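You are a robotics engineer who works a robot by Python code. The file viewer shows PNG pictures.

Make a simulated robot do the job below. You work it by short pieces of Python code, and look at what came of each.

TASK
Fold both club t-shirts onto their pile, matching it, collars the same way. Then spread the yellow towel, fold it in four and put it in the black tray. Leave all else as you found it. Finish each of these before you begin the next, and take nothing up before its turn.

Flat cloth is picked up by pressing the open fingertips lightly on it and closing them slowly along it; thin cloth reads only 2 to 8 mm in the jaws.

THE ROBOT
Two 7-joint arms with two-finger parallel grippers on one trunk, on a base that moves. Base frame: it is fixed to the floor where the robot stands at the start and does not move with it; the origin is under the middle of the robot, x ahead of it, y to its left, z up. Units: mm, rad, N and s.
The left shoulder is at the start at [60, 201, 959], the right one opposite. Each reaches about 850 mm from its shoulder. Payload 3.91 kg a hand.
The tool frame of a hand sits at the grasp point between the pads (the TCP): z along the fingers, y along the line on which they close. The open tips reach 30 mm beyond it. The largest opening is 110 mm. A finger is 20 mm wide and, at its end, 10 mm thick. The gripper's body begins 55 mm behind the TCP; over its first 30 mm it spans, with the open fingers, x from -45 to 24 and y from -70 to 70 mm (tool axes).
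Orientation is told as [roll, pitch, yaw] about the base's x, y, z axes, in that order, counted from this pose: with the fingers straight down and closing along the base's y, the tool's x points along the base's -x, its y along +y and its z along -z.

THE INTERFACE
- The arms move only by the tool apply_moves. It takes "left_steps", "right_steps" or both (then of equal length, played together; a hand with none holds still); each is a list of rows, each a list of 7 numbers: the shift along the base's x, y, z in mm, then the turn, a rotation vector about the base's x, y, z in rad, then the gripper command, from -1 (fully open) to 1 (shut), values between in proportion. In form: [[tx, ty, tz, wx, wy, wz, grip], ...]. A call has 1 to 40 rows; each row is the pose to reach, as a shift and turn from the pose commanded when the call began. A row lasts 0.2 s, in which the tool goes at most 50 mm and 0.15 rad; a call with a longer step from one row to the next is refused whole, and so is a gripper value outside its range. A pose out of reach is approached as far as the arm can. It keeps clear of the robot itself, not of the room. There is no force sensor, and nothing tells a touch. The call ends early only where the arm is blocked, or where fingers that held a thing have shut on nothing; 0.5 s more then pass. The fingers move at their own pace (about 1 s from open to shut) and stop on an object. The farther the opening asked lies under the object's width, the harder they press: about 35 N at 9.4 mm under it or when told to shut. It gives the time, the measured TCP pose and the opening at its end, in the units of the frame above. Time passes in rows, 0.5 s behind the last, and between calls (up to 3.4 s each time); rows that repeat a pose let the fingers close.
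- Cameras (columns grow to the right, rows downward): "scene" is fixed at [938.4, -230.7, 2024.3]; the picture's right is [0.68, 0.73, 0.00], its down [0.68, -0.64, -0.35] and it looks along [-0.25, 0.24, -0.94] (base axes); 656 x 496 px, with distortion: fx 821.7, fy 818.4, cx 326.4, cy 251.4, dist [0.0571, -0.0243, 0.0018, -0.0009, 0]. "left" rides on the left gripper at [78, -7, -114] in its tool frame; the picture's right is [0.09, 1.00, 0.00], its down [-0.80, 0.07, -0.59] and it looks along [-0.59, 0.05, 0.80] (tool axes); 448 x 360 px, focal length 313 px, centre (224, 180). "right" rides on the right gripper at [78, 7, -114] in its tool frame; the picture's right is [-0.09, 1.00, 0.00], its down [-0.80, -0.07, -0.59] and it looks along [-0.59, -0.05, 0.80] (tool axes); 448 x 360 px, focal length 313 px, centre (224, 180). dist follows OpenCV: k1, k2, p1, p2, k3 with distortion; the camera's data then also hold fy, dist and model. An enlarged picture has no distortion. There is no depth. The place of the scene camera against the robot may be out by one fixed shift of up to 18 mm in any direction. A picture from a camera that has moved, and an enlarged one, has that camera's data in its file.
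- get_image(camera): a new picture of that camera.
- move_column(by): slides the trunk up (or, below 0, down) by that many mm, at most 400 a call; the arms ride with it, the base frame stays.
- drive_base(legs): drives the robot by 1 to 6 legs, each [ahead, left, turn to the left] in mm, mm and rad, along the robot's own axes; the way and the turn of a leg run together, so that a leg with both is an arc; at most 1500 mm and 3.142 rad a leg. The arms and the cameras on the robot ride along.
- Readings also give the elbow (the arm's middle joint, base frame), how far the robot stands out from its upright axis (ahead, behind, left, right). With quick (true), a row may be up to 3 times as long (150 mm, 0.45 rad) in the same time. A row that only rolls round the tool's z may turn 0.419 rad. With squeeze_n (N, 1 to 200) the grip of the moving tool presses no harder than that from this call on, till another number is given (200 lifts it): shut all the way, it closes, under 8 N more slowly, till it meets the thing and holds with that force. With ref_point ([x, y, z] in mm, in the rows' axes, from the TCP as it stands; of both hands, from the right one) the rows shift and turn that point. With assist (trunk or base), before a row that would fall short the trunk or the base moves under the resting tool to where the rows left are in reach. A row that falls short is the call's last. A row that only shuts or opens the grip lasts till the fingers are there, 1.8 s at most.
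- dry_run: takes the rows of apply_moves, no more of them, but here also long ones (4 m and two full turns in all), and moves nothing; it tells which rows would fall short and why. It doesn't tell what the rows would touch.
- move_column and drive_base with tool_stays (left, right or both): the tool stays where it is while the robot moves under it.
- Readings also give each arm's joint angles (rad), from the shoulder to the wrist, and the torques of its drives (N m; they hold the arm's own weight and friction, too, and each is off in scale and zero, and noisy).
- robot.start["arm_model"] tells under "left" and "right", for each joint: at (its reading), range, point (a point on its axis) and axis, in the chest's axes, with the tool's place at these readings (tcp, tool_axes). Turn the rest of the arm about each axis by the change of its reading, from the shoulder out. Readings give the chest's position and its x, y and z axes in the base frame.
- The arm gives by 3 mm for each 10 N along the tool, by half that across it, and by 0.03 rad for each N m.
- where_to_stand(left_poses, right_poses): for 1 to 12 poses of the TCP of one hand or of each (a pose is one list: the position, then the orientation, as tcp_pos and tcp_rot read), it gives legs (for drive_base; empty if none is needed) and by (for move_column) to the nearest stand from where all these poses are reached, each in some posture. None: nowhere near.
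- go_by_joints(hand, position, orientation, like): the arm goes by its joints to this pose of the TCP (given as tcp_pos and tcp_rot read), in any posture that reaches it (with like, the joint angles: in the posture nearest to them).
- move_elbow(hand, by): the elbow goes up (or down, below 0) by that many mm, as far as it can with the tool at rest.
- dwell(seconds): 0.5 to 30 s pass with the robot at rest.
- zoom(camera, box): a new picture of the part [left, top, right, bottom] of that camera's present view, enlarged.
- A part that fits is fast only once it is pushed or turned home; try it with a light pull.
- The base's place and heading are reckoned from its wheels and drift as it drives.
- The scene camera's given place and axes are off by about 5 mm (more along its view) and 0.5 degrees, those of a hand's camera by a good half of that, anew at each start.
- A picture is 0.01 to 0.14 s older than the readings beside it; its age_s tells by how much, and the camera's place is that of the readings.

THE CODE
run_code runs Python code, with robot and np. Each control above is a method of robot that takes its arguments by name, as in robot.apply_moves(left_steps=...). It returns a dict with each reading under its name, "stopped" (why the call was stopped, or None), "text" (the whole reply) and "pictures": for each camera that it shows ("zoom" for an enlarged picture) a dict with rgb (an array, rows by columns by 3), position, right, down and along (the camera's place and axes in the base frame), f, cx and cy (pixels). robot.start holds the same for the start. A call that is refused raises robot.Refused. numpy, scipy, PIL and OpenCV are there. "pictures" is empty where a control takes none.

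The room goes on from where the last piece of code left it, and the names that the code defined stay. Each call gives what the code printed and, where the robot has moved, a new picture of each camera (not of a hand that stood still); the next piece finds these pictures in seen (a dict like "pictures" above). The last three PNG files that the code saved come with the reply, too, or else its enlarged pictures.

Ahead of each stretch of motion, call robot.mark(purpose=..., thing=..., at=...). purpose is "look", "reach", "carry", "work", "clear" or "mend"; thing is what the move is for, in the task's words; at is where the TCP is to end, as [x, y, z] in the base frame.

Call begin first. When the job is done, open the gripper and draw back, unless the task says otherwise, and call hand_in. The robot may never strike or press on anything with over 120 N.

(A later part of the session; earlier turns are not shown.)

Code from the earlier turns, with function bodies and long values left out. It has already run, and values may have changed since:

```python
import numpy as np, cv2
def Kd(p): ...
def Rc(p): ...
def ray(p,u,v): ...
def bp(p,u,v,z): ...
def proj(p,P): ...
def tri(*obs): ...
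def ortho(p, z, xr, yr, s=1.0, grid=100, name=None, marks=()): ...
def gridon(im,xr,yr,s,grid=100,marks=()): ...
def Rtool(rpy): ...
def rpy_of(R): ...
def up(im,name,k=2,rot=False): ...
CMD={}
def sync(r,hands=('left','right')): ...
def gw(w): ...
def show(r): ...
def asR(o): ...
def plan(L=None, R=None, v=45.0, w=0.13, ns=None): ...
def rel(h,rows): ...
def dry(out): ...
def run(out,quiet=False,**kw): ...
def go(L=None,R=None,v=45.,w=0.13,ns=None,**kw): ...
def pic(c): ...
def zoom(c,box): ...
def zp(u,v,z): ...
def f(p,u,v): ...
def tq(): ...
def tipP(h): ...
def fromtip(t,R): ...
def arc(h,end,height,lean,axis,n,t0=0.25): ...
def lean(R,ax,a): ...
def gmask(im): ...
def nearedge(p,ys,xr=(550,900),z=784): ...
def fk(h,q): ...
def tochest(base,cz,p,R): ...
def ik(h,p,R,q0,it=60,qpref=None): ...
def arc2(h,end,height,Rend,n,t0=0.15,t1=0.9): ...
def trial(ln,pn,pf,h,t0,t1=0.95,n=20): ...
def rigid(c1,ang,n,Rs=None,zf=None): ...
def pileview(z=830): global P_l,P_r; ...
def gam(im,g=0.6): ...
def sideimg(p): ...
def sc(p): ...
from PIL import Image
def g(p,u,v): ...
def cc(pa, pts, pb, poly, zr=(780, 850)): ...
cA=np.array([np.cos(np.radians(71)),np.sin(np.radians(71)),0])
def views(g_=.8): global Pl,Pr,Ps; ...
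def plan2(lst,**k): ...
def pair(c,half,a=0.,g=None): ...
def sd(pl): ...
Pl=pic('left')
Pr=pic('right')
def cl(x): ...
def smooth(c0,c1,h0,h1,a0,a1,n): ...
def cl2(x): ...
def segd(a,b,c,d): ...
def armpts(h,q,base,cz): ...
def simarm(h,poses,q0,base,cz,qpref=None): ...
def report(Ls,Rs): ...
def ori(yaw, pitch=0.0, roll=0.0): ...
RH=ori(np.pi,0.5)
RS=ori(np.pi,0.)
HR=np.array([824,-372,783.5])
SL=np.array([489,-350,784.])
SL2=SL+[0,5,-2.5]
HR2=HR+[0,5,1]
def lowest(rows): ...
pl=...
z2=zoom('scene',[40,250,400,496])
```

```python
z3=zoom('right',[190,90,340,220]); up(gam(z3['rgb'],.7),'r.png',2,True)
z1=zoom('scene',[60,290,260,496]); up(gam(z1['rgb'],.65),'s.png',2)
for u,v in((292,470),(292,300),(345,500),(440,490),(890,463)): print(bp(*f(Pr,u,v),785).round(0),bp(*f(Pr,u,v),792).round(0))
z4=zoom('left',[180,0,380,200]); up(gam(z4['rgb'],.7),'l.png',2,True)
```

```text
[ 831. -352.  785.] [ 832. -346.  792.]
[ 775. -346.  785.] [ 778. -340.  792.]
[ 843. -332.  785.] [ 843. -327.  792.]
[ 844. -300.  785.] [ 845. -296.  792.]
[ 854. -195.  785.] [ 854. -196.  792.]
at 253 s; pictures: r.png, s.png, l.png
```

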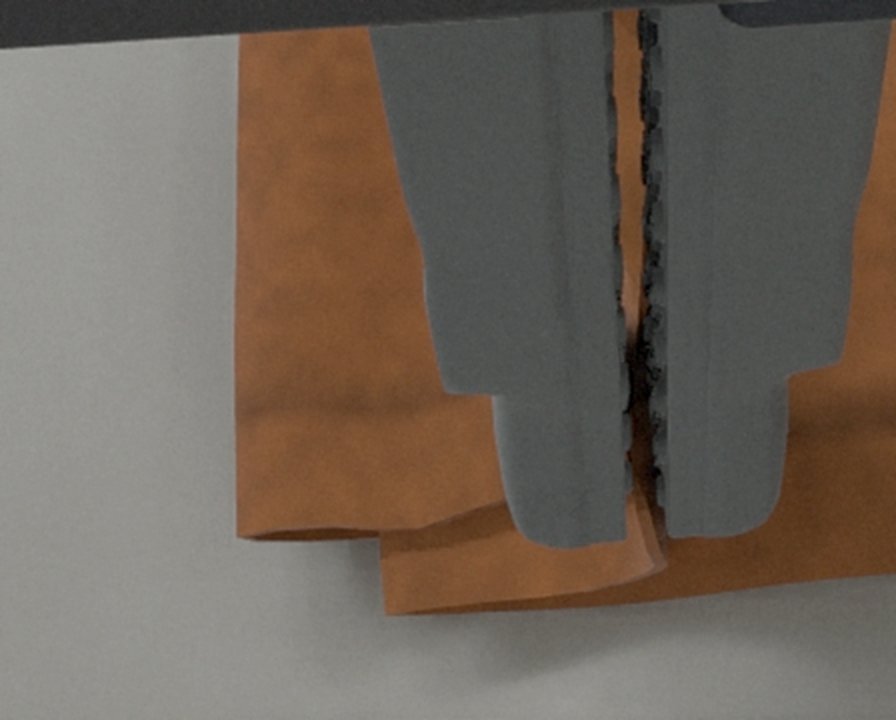

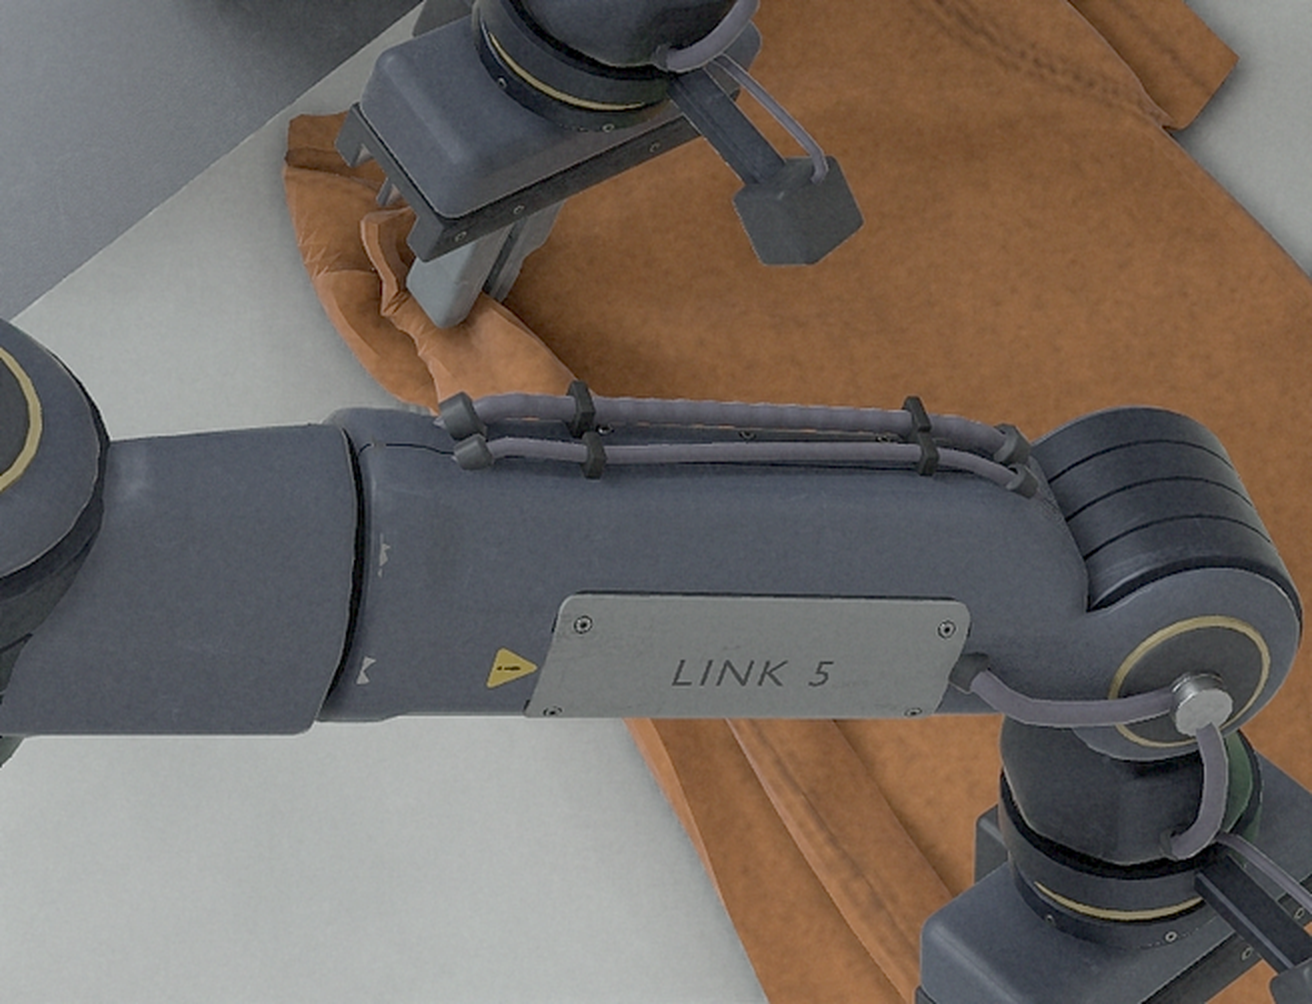

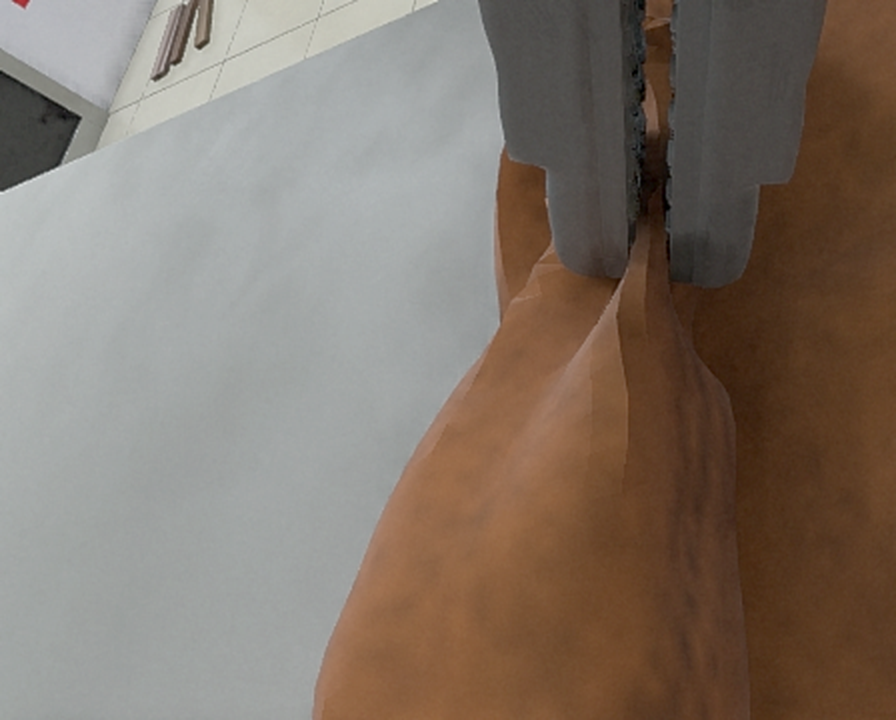

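```python
Rq=ori(np.pi,.45,-.42)
pl=plan(R=[(fromtip((832,-270,799),Rq),Rq,None),(fromtip((833,-250,795),Rq),Rq,None)],ns=[2,2])
print(lowest(pl['right']))
if sd(pl): run(pl)
views()
z2=zoom('scene',[40,250,400,496])
xr,yr=(400,940),(-480,80)
ortho(sc(z2),788,xr,yr,1.9,50,'o.png');
ortho(Pr,788,(700,920),(-400,-160),4,20,'l.png');
```

```text
818.4685101393048
4 rows OK
t 253.8 stopped: None
left [500.3, -246.7, 821.9] [0.595, -0.002, 3.072] w 3.9 q [0.419, 1.314, 0.667, 2.162, -1.995, 0.447, -1.318] elb [558.0, 130.0, 1152.0]
right [821.1, -237.4, 820.5] [0.461, 0.407, -3.016] w 2.3 q [-0.169, 1.555, 0.538, 0.972, -1.717, 1.23, -1.967] elb [572.0, -376.0, 1142.0]
base [183.4, -210.5, -0.038] chest [188.0, -210.1, 1117.1]
at 254 s; pictures: scene, right, r.png, o.png, l.png
```

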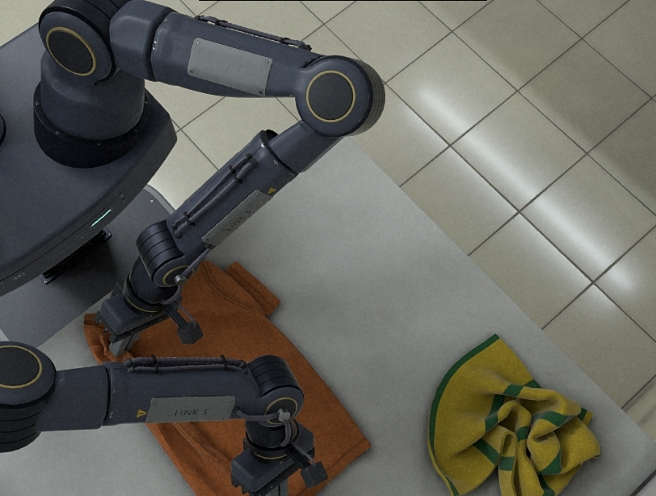

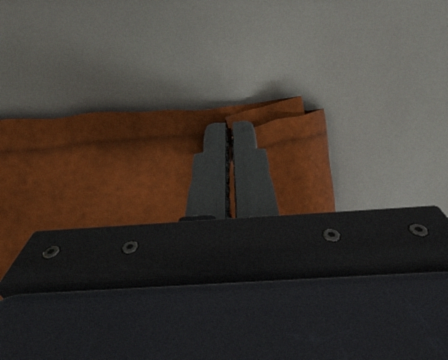

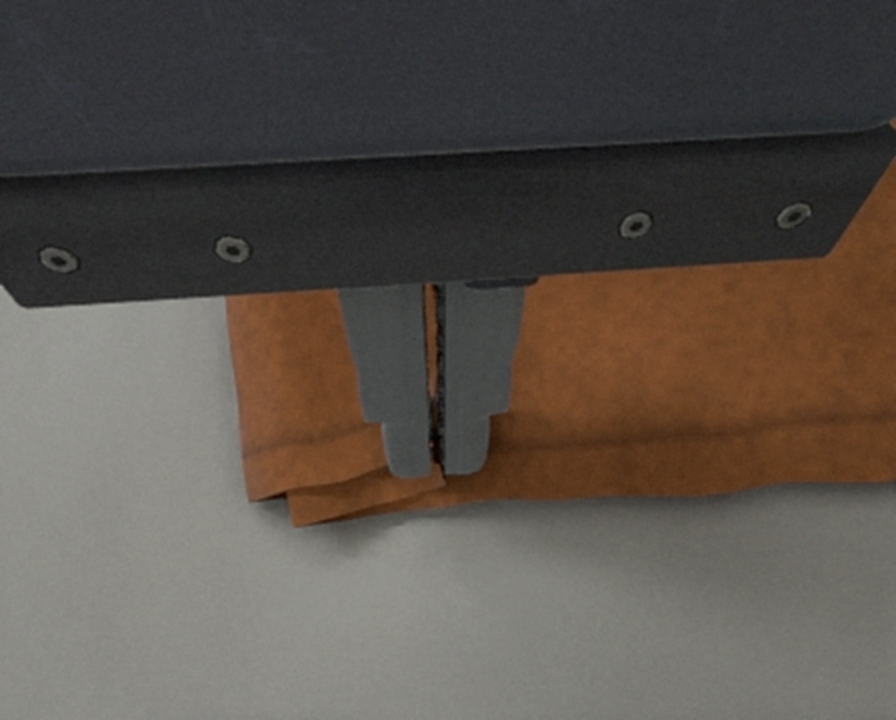

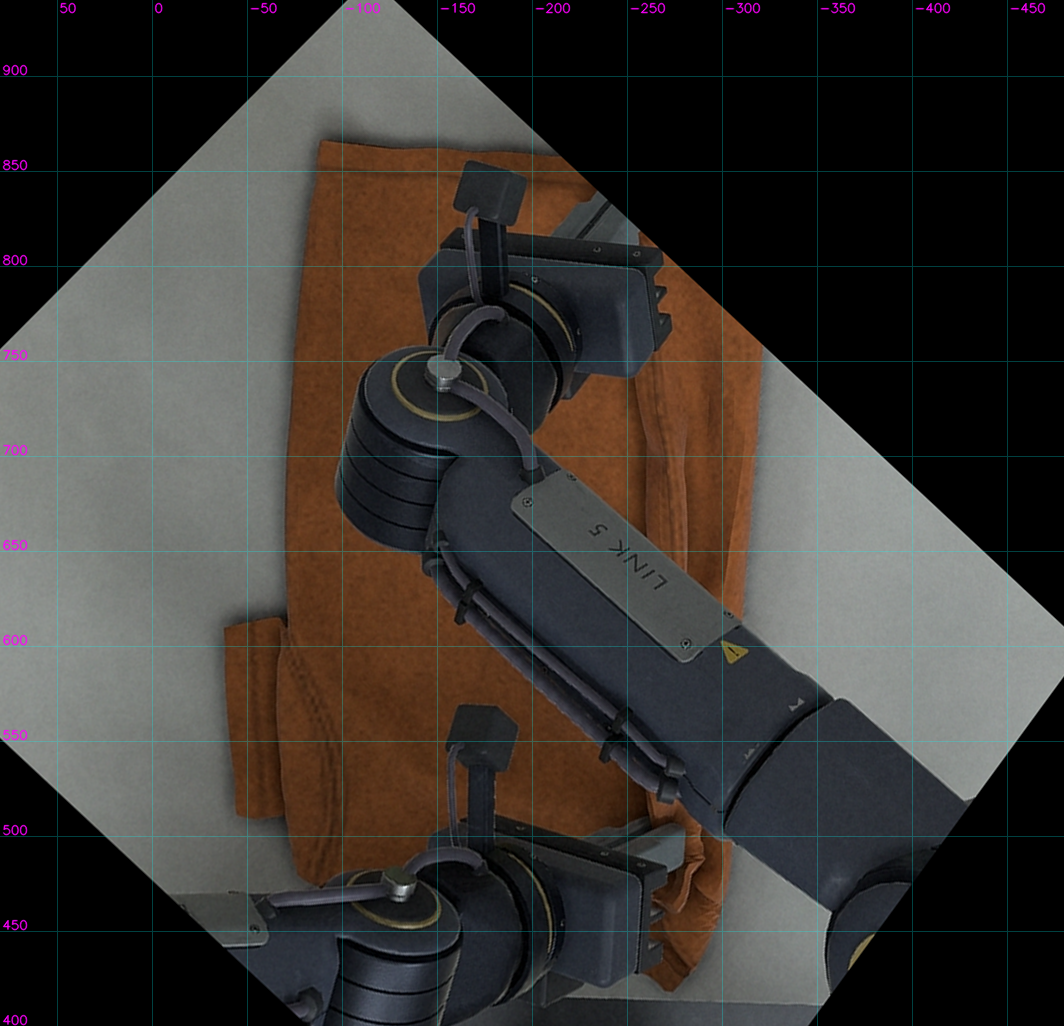

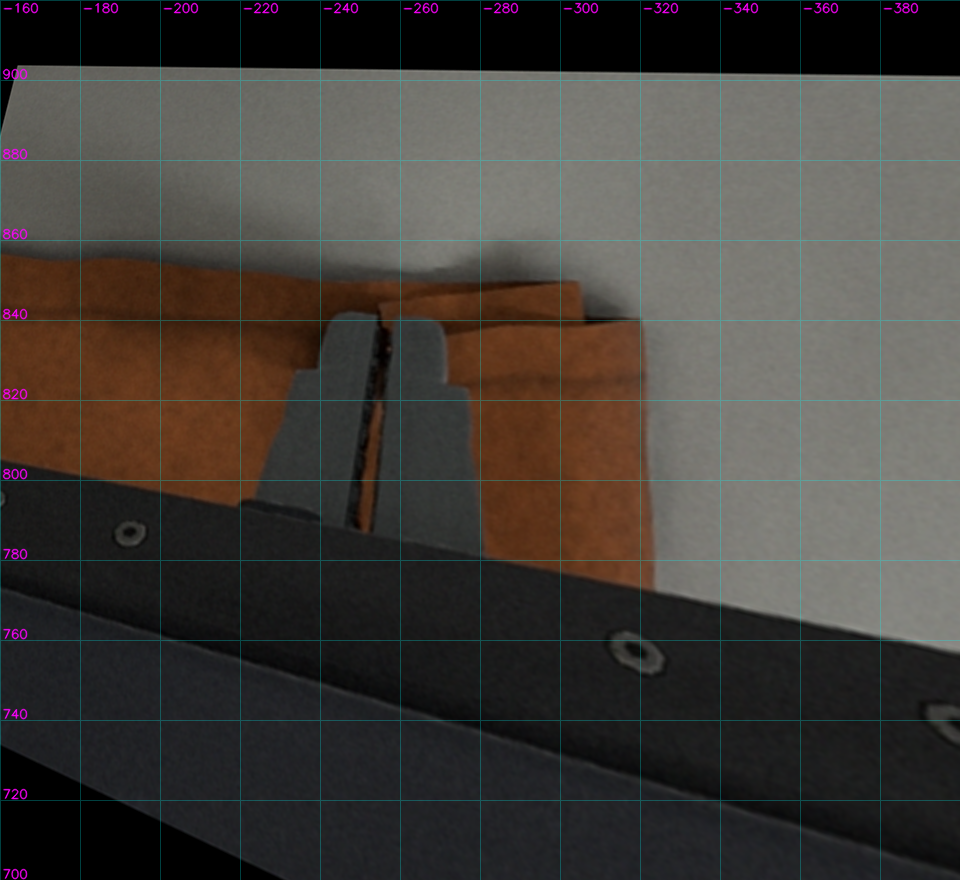

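```python
robot.mark(purpose='clear',thing='orange club t-shirt',at=[560,-90,900])
tl,tr=tipP('left'),tipP('right');Rl,Rr=CMD['left'][1],CMD['right'][1]
Rr2=ori(np.pi,.45,-.2);Rr3=ori(2.3,.2,0);Rl3=ori(np.pi+.7,0,-.1)
pl=plan(L=[(fromtip(tl+[0,7,4],Rl),Rl,gw(24)),(fromtip(tl+[0,30,28],Rl),Rl,gw(28)),(fromtip((530,-150,880),Rl3),Rl3,gw(32))],
        R=[(fromtip(tr+[0,7,4],Rr),Rr,gw(22)),(fromtip(tr+[-5,20,32],Rr2),Rr2,gw(26)),(fromtip((690,-370,900),Rr3),Rr3,gw(32))],ns=[3,2,4])
if sd(pl): run(pl)
views()
z2=zoom('scene',[40,250,400,496])
ortho(sc(z2),788,xr,yr,1.9,50,'o.png');
```

```text
13 rows OK
t 257.8 stopped: None
left [530.3, -147.1, 909.7] [0.077, -0.063, -2.515] w 30.9 q [0.29, 0.859, 0.747, 2.189, -1.25, 0.838, -1.054] elb [504.0, 123.0, 1300.0]
right [684.2, -368.8, 929.4] [-0.148, 0.131, 2.225] w 32.2 q [0.435, 0.956, 0.846, 1.787, -1.382, 1.049, -1.176] elb [480.0, -600.0, 1261.0]
base [183.4, -210.5, -0.038] chest [187.6, -211.0, 1117.4]
at 258 s; pictures: scene, right, left, l.png, r.png, o.png
```

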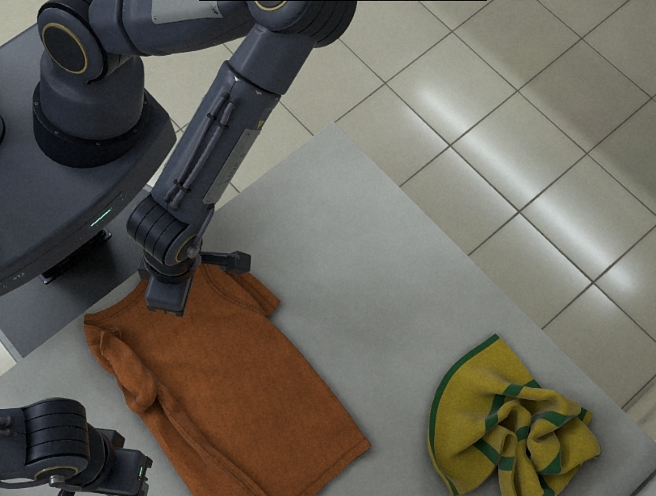

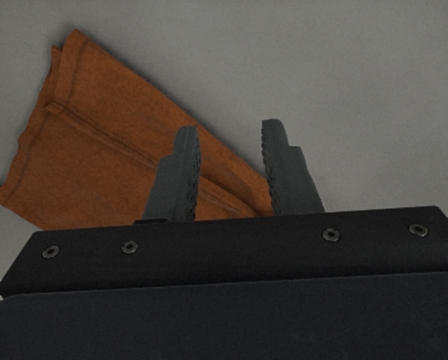

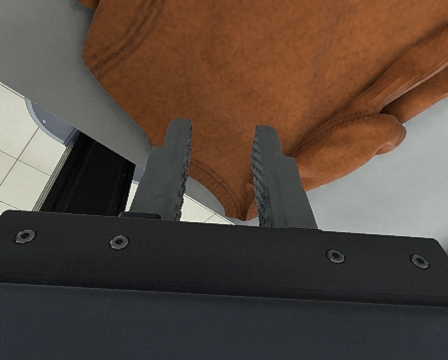

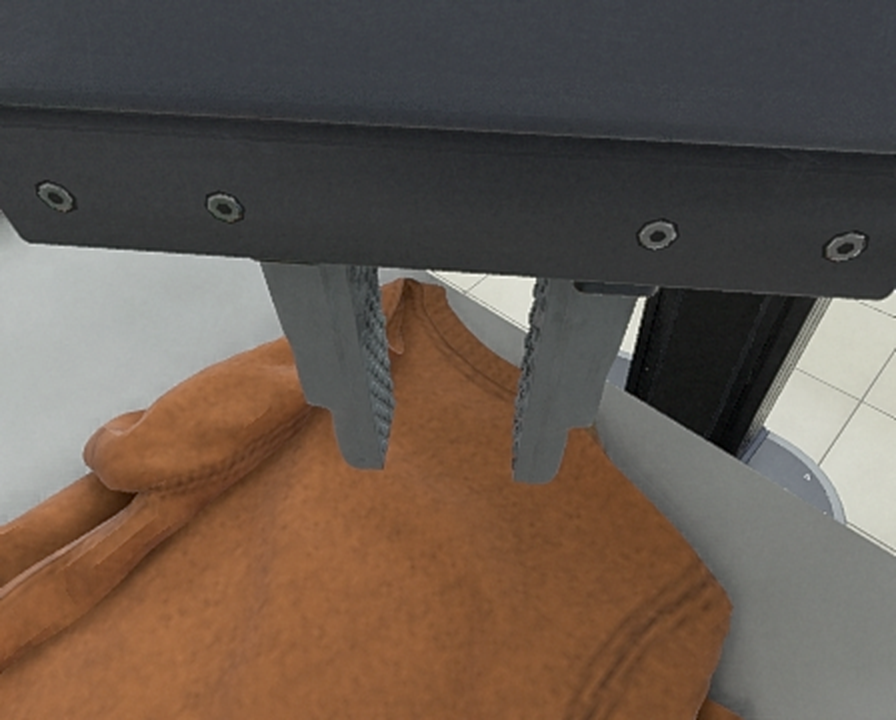

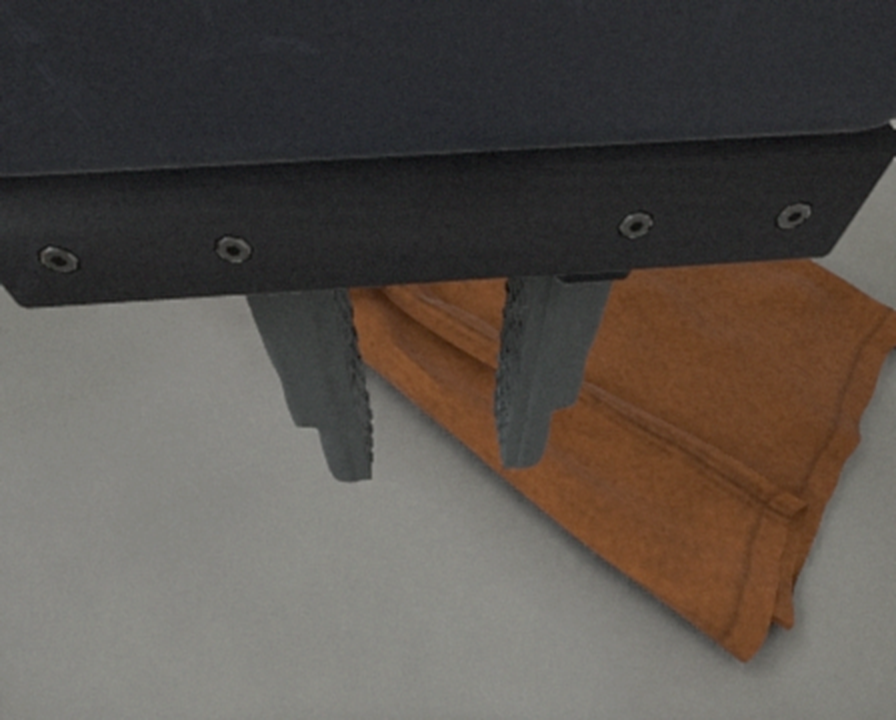

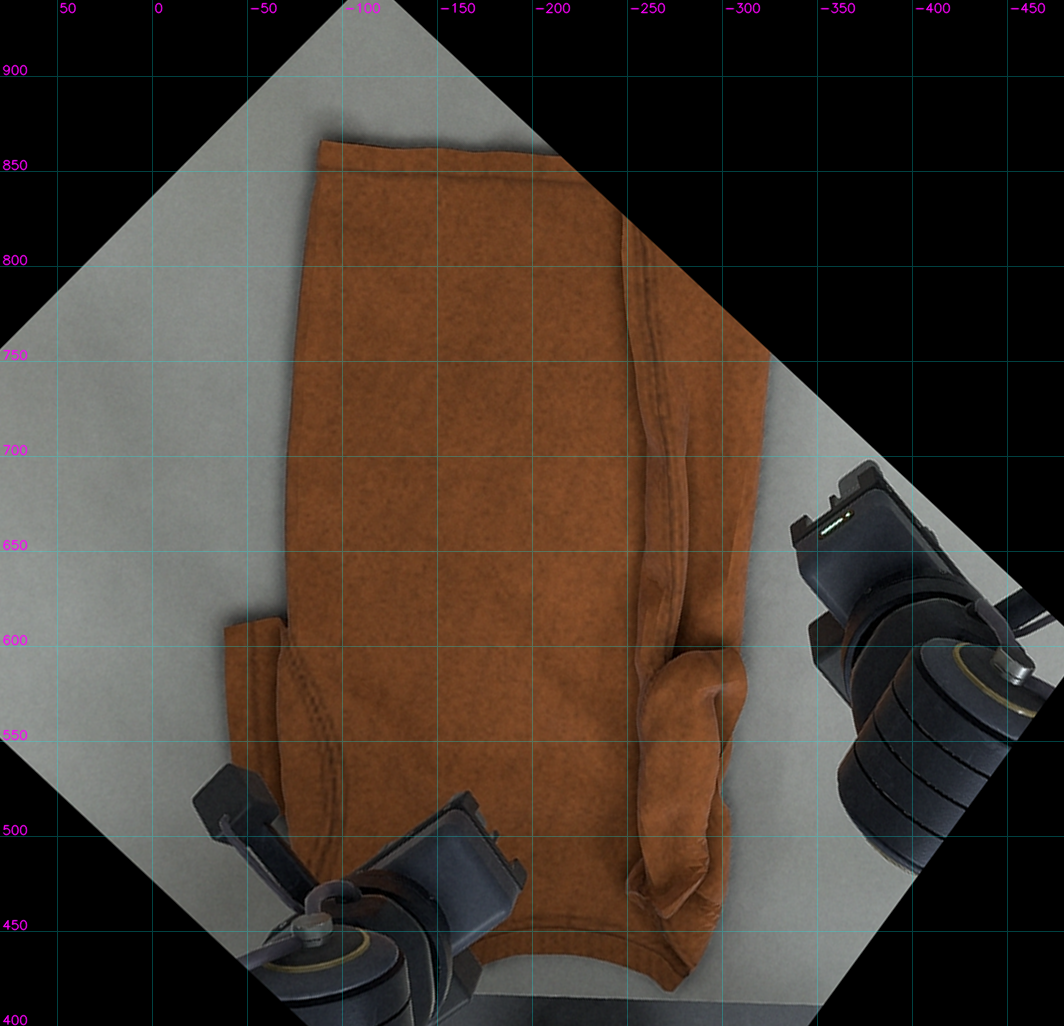

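```python
z1=zoom('scene',[70,305,190,435]); up(gam(z1['rgb'],.6),'s.png',2)
z4=zoom('left',[230,70,440,240]); up(gam(z4['rgb'],.7),'l.png',2,True)
```

```text
at 258 s; pictures: s.png, l.png
```

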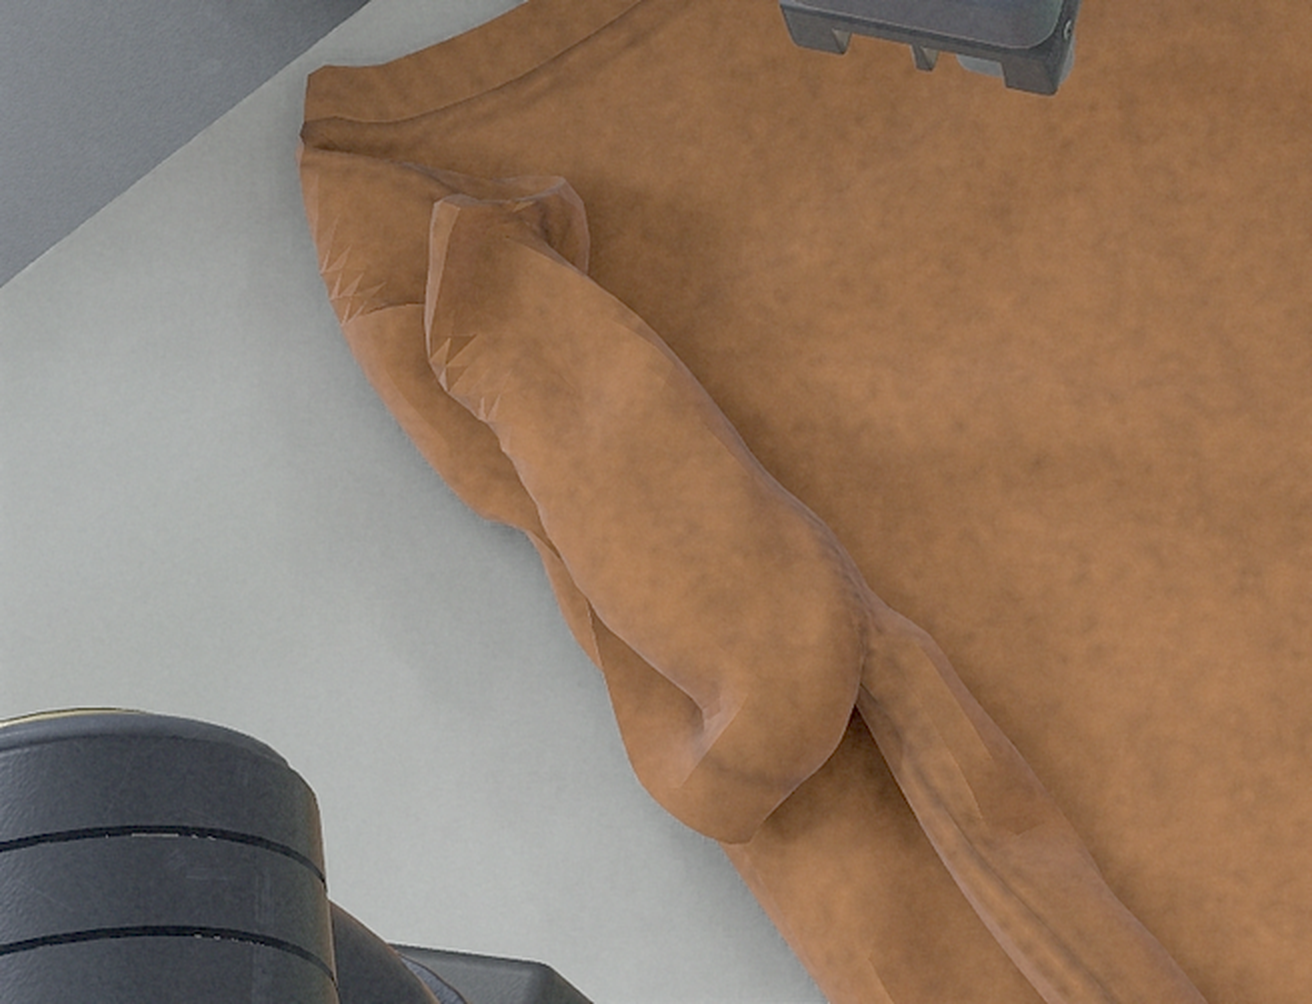

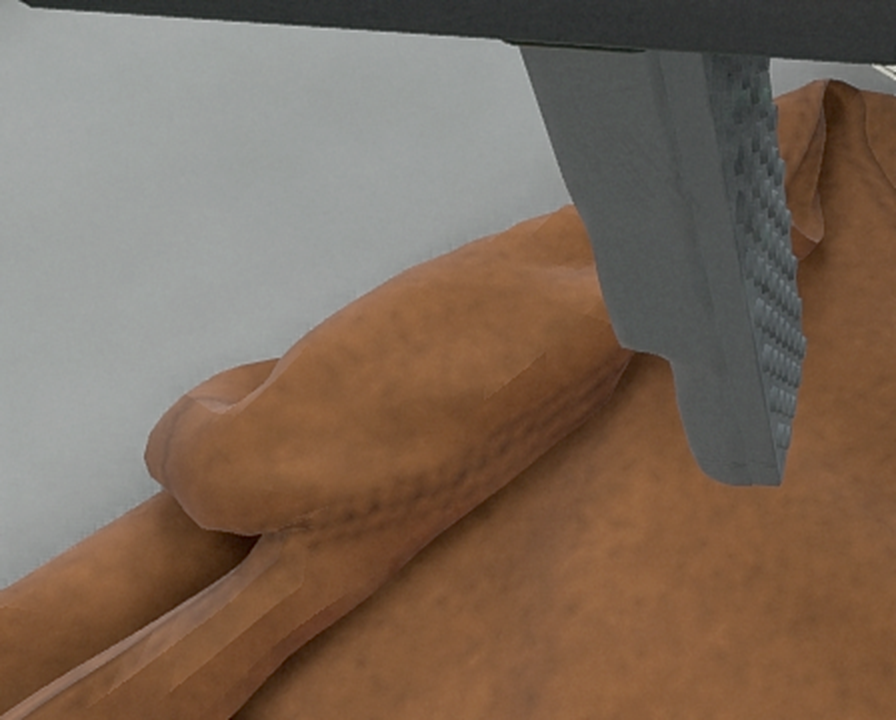

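```python
print(tri(g(z1,715,708),f(z4,215,410)))
print('armpit',tri(g(z1,868,625),f(z4,290,532)))
print('cuff st',tri(g(z1,812,775),f(z4,165,478)))
print('neck',tri(g(z1,305,135),f(z4,830,82)))
print('shoulder',tri(g(z1,565,180),f(z4,818,240)))
cc(None,[f(z4,300,335),f(z4,350,302),f(z4,420,266),f(z4,500,232)],None,[g(z1,705,700),g(z1,600,615),g(z1,545,535),g(z1,500,435),g(z1,445,385)])
ortho(sc(z1),805,(400,640),(-340,-200),4.5,20,'o.png');
```

```text
(array([ 581.79769021, -292.69221306,  812.35364776]), [0.23714028566941472, 0.2371402856694839])
armpit (array([ 587.19193477, -261.51961949,  806.74945682]), [0.8133553019402218, 0.8133553019403015])
cuff st (array([ 599.45080914, -288.50483836,  807.80105449]), [4.041219194094433, 4.041219194094553])
neck (array([ 426.79161232, -281.18703813,  789.39574391]), [1.6670016366149885, 1.6670016366148628])
shoulder (array([ 467.02506098, -248.61029459,  785.91635958]), [3.1426942879388644, 3.142694287938793])
[ 560.8 -296.1  812. ] 0.3
[ 549.1 -297.4  810. ] 0.1
[ 533.5 -295.8  808. ] 0.5
[ 516.  -291.8  806. ] 0.6
at 258 s; pictures: o.png
```

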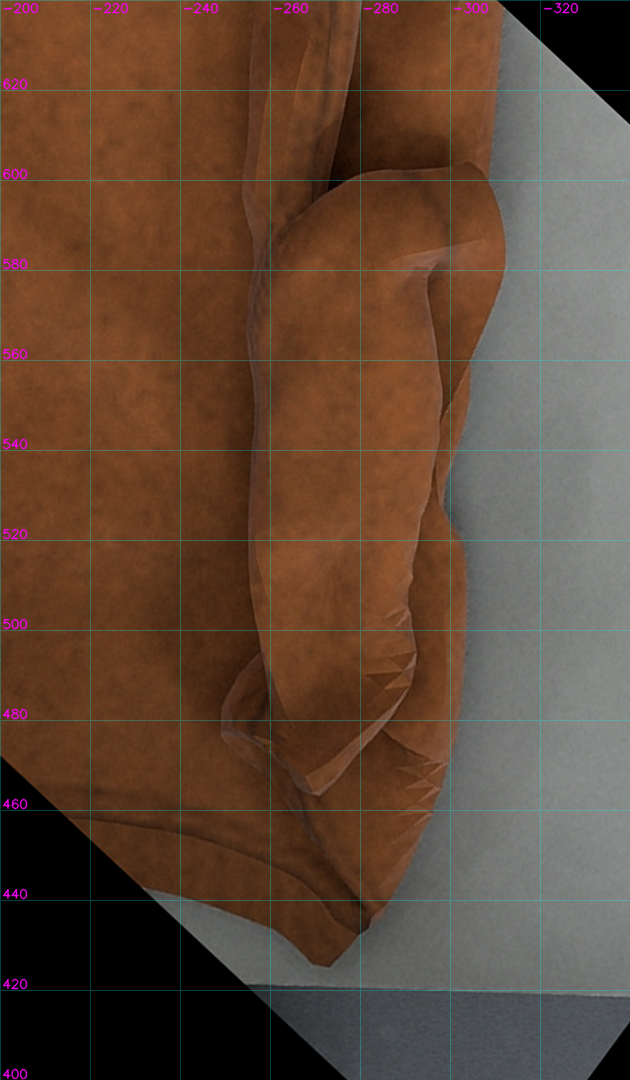

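```python
robot.mark(purpose='reach',thing='orange club t-shirt, rolled right sleeve',at=[530,-345,850])
Rv=ori(np.pi/2,0,0.45)
pl=plan(R=[(fromtip((530,-325,838),Rv),Rv,gw(44))])
if sd(pl): run(pl)
views()
z3=zoom('right',[120,40,340,220]); up(gam(z3['rgb'],.65),'a.png',2,True)
```

```text
8 rows OK
t 259.9 stopped: None
left [530.4, -147.2, 909.7] [0.077, -0.061, -2.515] w 30.9 q [0.29, 0.86, 0.745, 2.187, -1.253, 0.836, -1.054] elb [504.0, 123.0, 1300.0]
right [528.9, -337.2, 865.1] [0.002, -0.447, 1.499] w 42.4 q [0.77, 1.004, 0.813, 2.213, -1.388, 0.574, -0.435] elb [432.0, -671.0, 1221.0]
base [183.4, -210.5, -0.038] chest [187.2, -211.2, 1118.1]
at 260 s; pictures: scene, right, l.png, r.png, a.png
```

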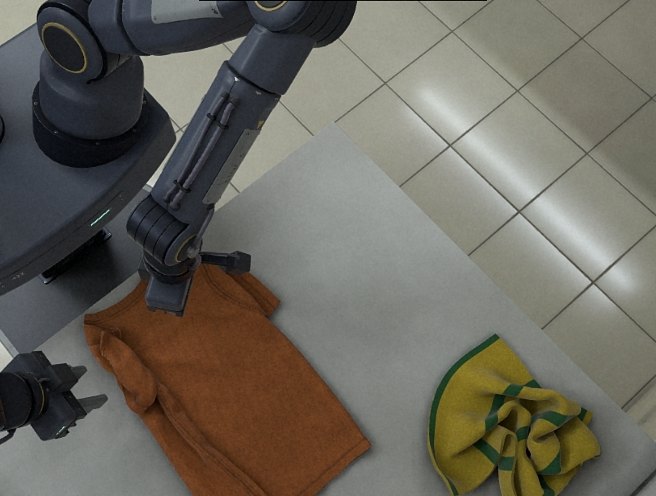

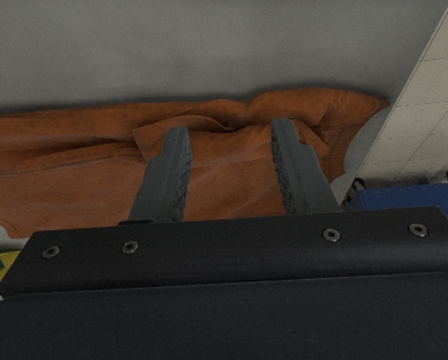

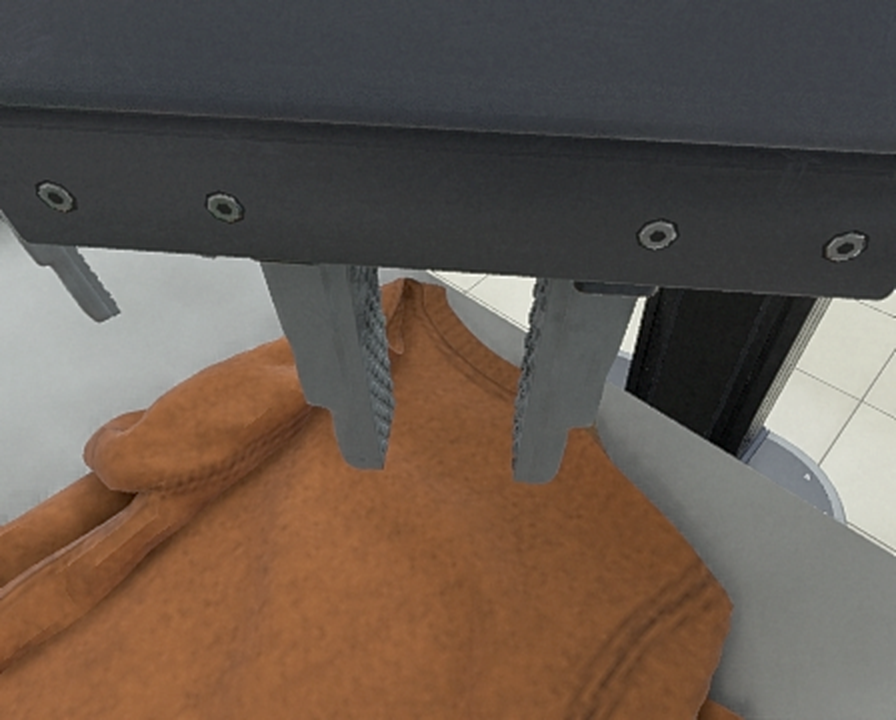

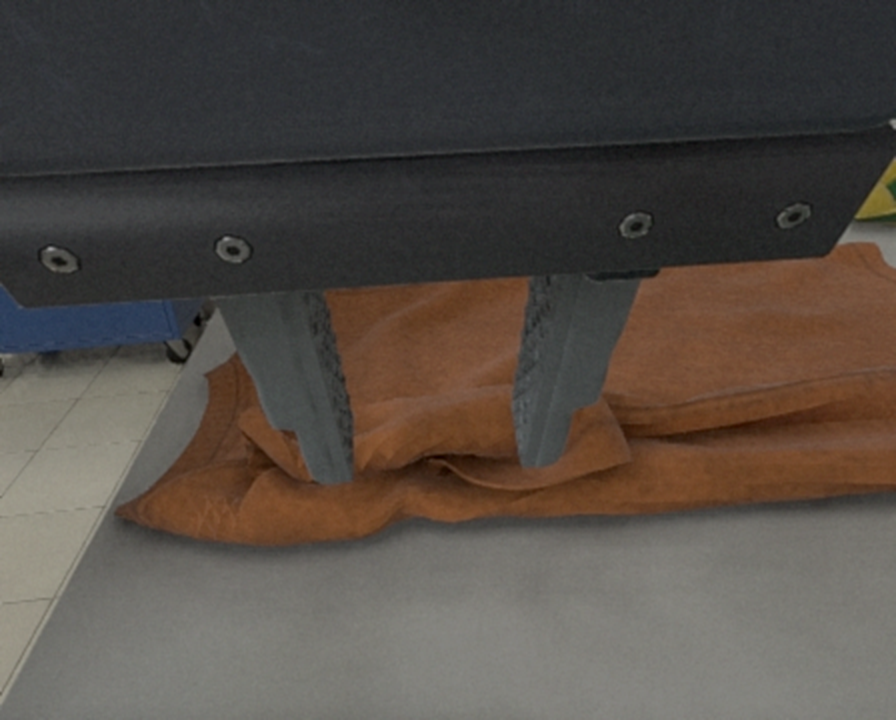

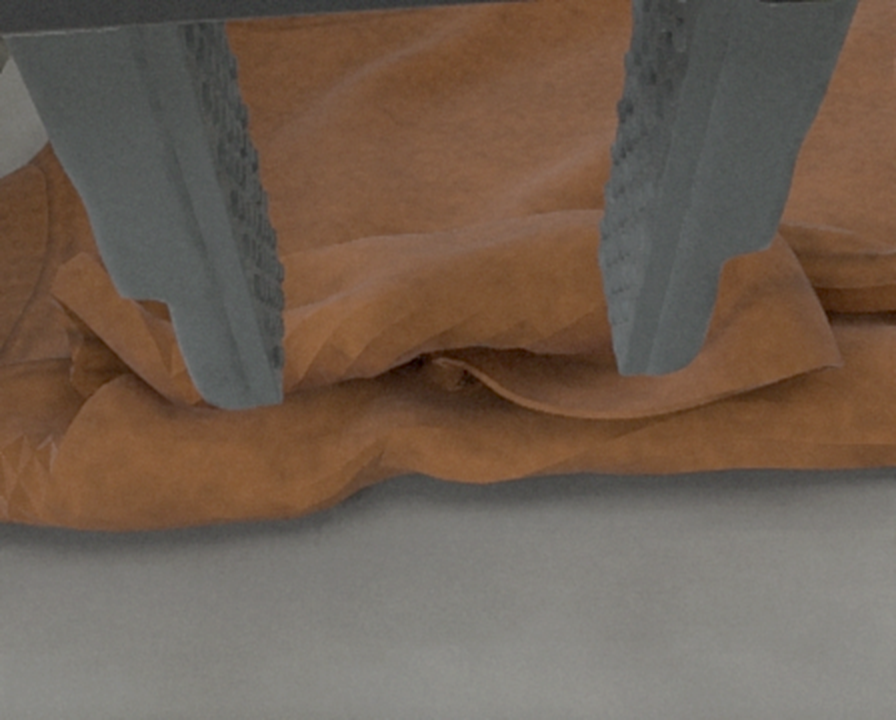

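```python
print('cuff entry',tri(f(z3,445,358),g(z1,590,612)))
print('corner',tri(f(z3,838,366),g(z1,745,842)))
print('fold top',tri(f(z3,135,375),g(z1,425,305)))
print('tip',tri(f(z3,55,295),g(z1,435,205)))
print('notch',tri(f(z3,385,455),g(z1,530,535)))
cc(None,[f(z3,330,386),f(z3,390,370),f(z3,200,405),f(z3,520,350)],None,[g(z1,705,700),g(z1,600,615),g(z1,545,535),g(z1,500,435),g(z1,445,385)])
cc(None,[f(z3,520,400),f(z3,600,418),f(z3,720,402)],None,[g(z1,590,612),g(z1,610,700),g(z1,640,785),g(z1,700,832),g(z1,745,842)])
```

```text
cuff entry (array([ 539.50848166, -295.86519872,  808.67998276]), [10.442774950383463, 10.442774950383557])
corner (array([ 598.97372639, -301.87465683,  803.51656404]), [5.3371626791375455, 5.337162679137537])
fold top (array([ 480.09822279, -284.82863854,  809.74914564]), [0.300230683301374, 0.300230683301187])
tip (array([ 467.70304967, -270.85738825,  817.75725411]), [1.0160419073516564, 1.0160419073516593])
notch (array([ 522.10433237, -297.64995057,  795.39552318]), [3.6373814796728494, 3.6373814796730253])
[ 511.1 -290.4  807. ] 0.0
[ 520.9 -292.8  810.5] 0.6
[ 490.1 -291.1  807. ] 11.2
[ 541.7 -296.4  814. ] 0.5
[ 541.4 -296.4  804. ] 18.5
[ 553.5 -301.6  802.5] 0.5
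[ 570.9 -308.6  808.5] 0.7
at 260 s; pictures: none, as the robot has not moved
```

```python
RA=Rtool((0,0,2.81)); C0=np.array([570,-303,800.])
LH=ori(np.pi,0.5,0)
pl=plan(L=[(fromtip((770,0,900),LH),LH,gw(30)),None],R=[(fromtip(C0+[-3,-4,42],RA),RA,gw(28)),(fromtip(C0+[0,0,28],RA),RA,None)],ns=[0,1])
if sd(pl): run(pl)
views()
a=ortho(Pr,806,(500,640),(-360,-220),6)
Image.fromarray(gridon(gam(a,.7),(500,640),(-360,-220),6,20,marks=[C0+14*cA,C0-14*cA])).save('o.png')
```

```text
12 rows OK
t 263.2 stopped: None
left [755.9, 0.7, 925.9] [-0.002, 0.496, 3.07] w 30.9 q [0.569, 0.833, 0.656, 1.805, -1.641, 0.635, -2.059] elb [472.0, 184.0, 1287.0]
right [569.6, -302.2, 858.9] [0.002, 0.0, 2.808] w 28.3 q [0.346, 1.143, 0.799, 1.997, -1.466, 1.07, -1.408] elb [520.0, -572.0, 1215.0]
base [183.4, -210.4, -0.038] chest [187.7, -210.5, 1118.7]
at 263 s; pictures: scene, right, left, l.png, r.png, o.png
```

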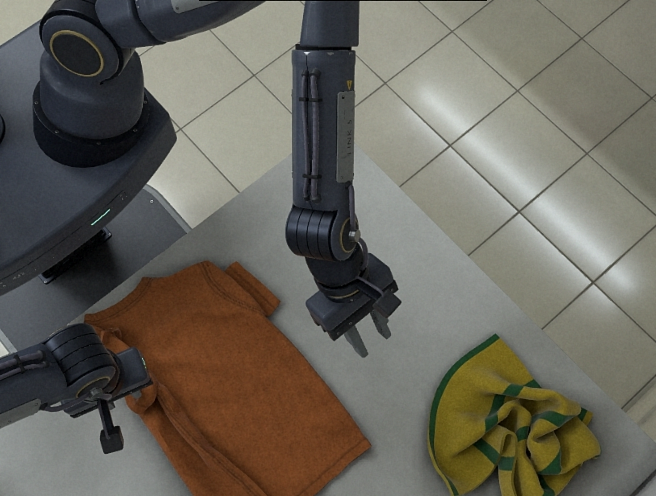

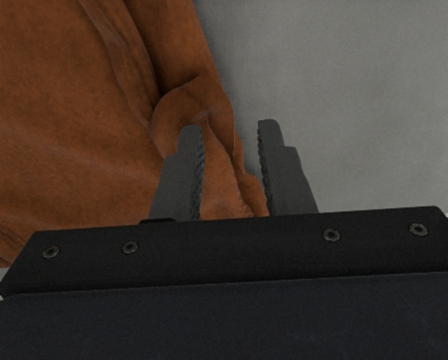

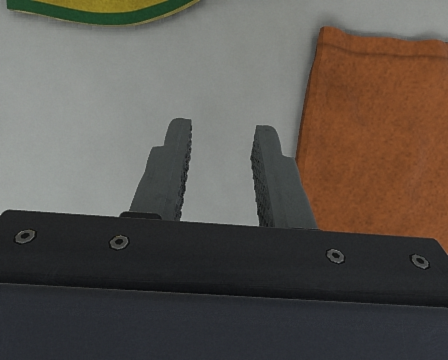

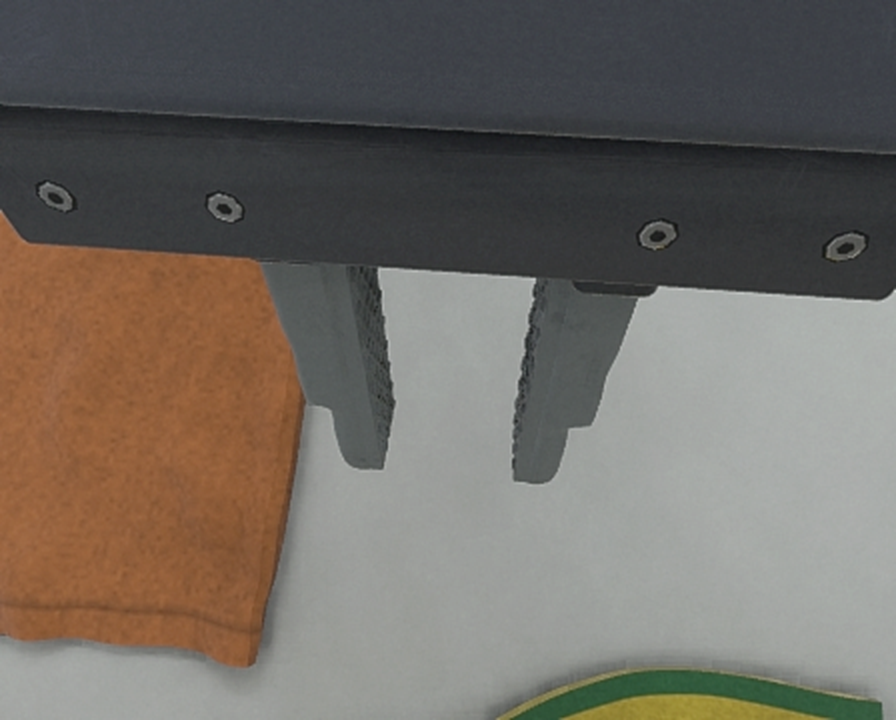

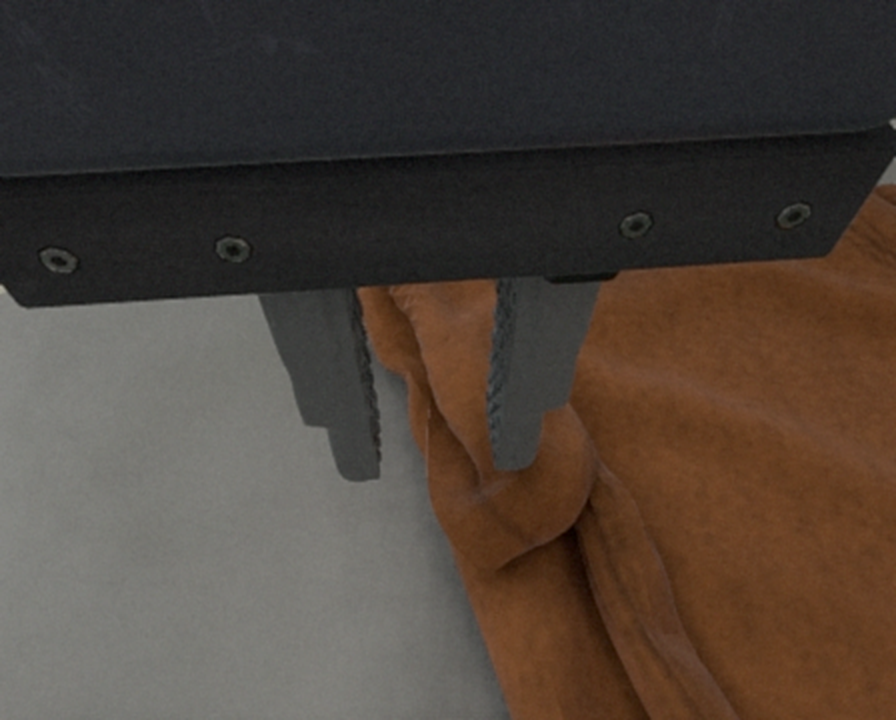

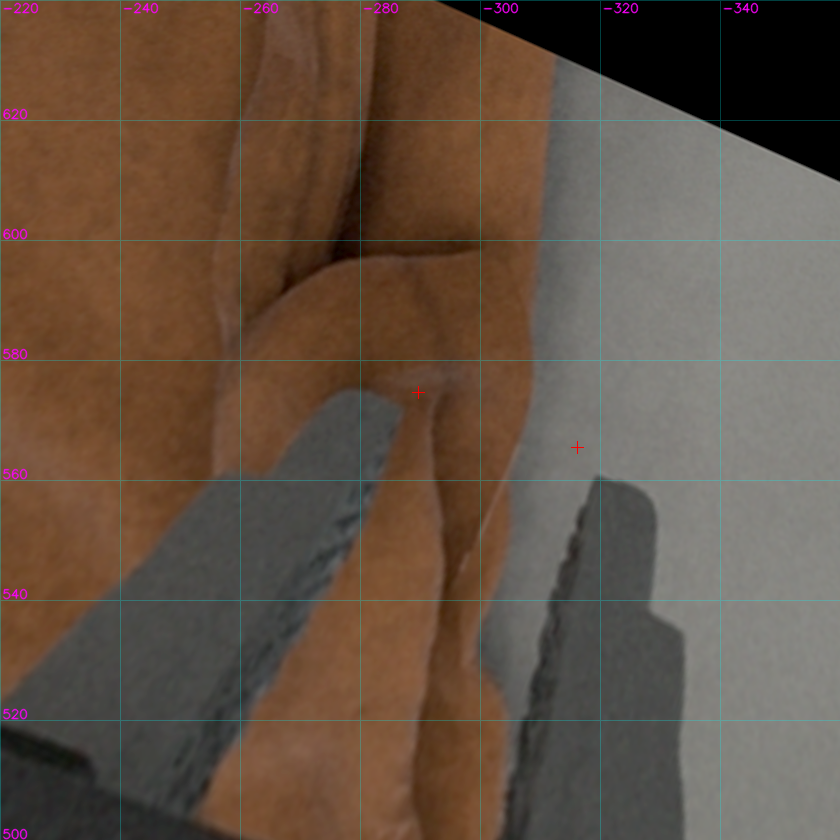

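```python
C0=np.array([567,-301,798.])
go(R=[(fromtip(C0,RA),RA,None),(fromtip(C0+6*cA,RA),RA,1.),(fromtip(C0+6*cA+[0,0,5],RA),RA,1.)],ns=[2,4,2])
views()
```

```text
t 265.1 stopped: None
left [755.8, 0.8, 925.9] [-0.002, 0.496, 3.07] w 30.9 q [0.569, 0.831, 0.656, 1.805, -1.641, 0.635, -2.058] elb [472.0, 184.0, 1287.0]
right [569.1, -294.6, 833.8] [0.003, -0.003, 2.808] w 1.6 q [0.318, 1.204, 0.744, 1.969, -1.52, 1.037, -1.375] elb [531.0, -561.0, 1199.0]
base [183.4, -210.5, -0.038] chest [187.7, -210.4, 1118.7]
at 265 s; pictures: scene, right, l.png, r.png
```

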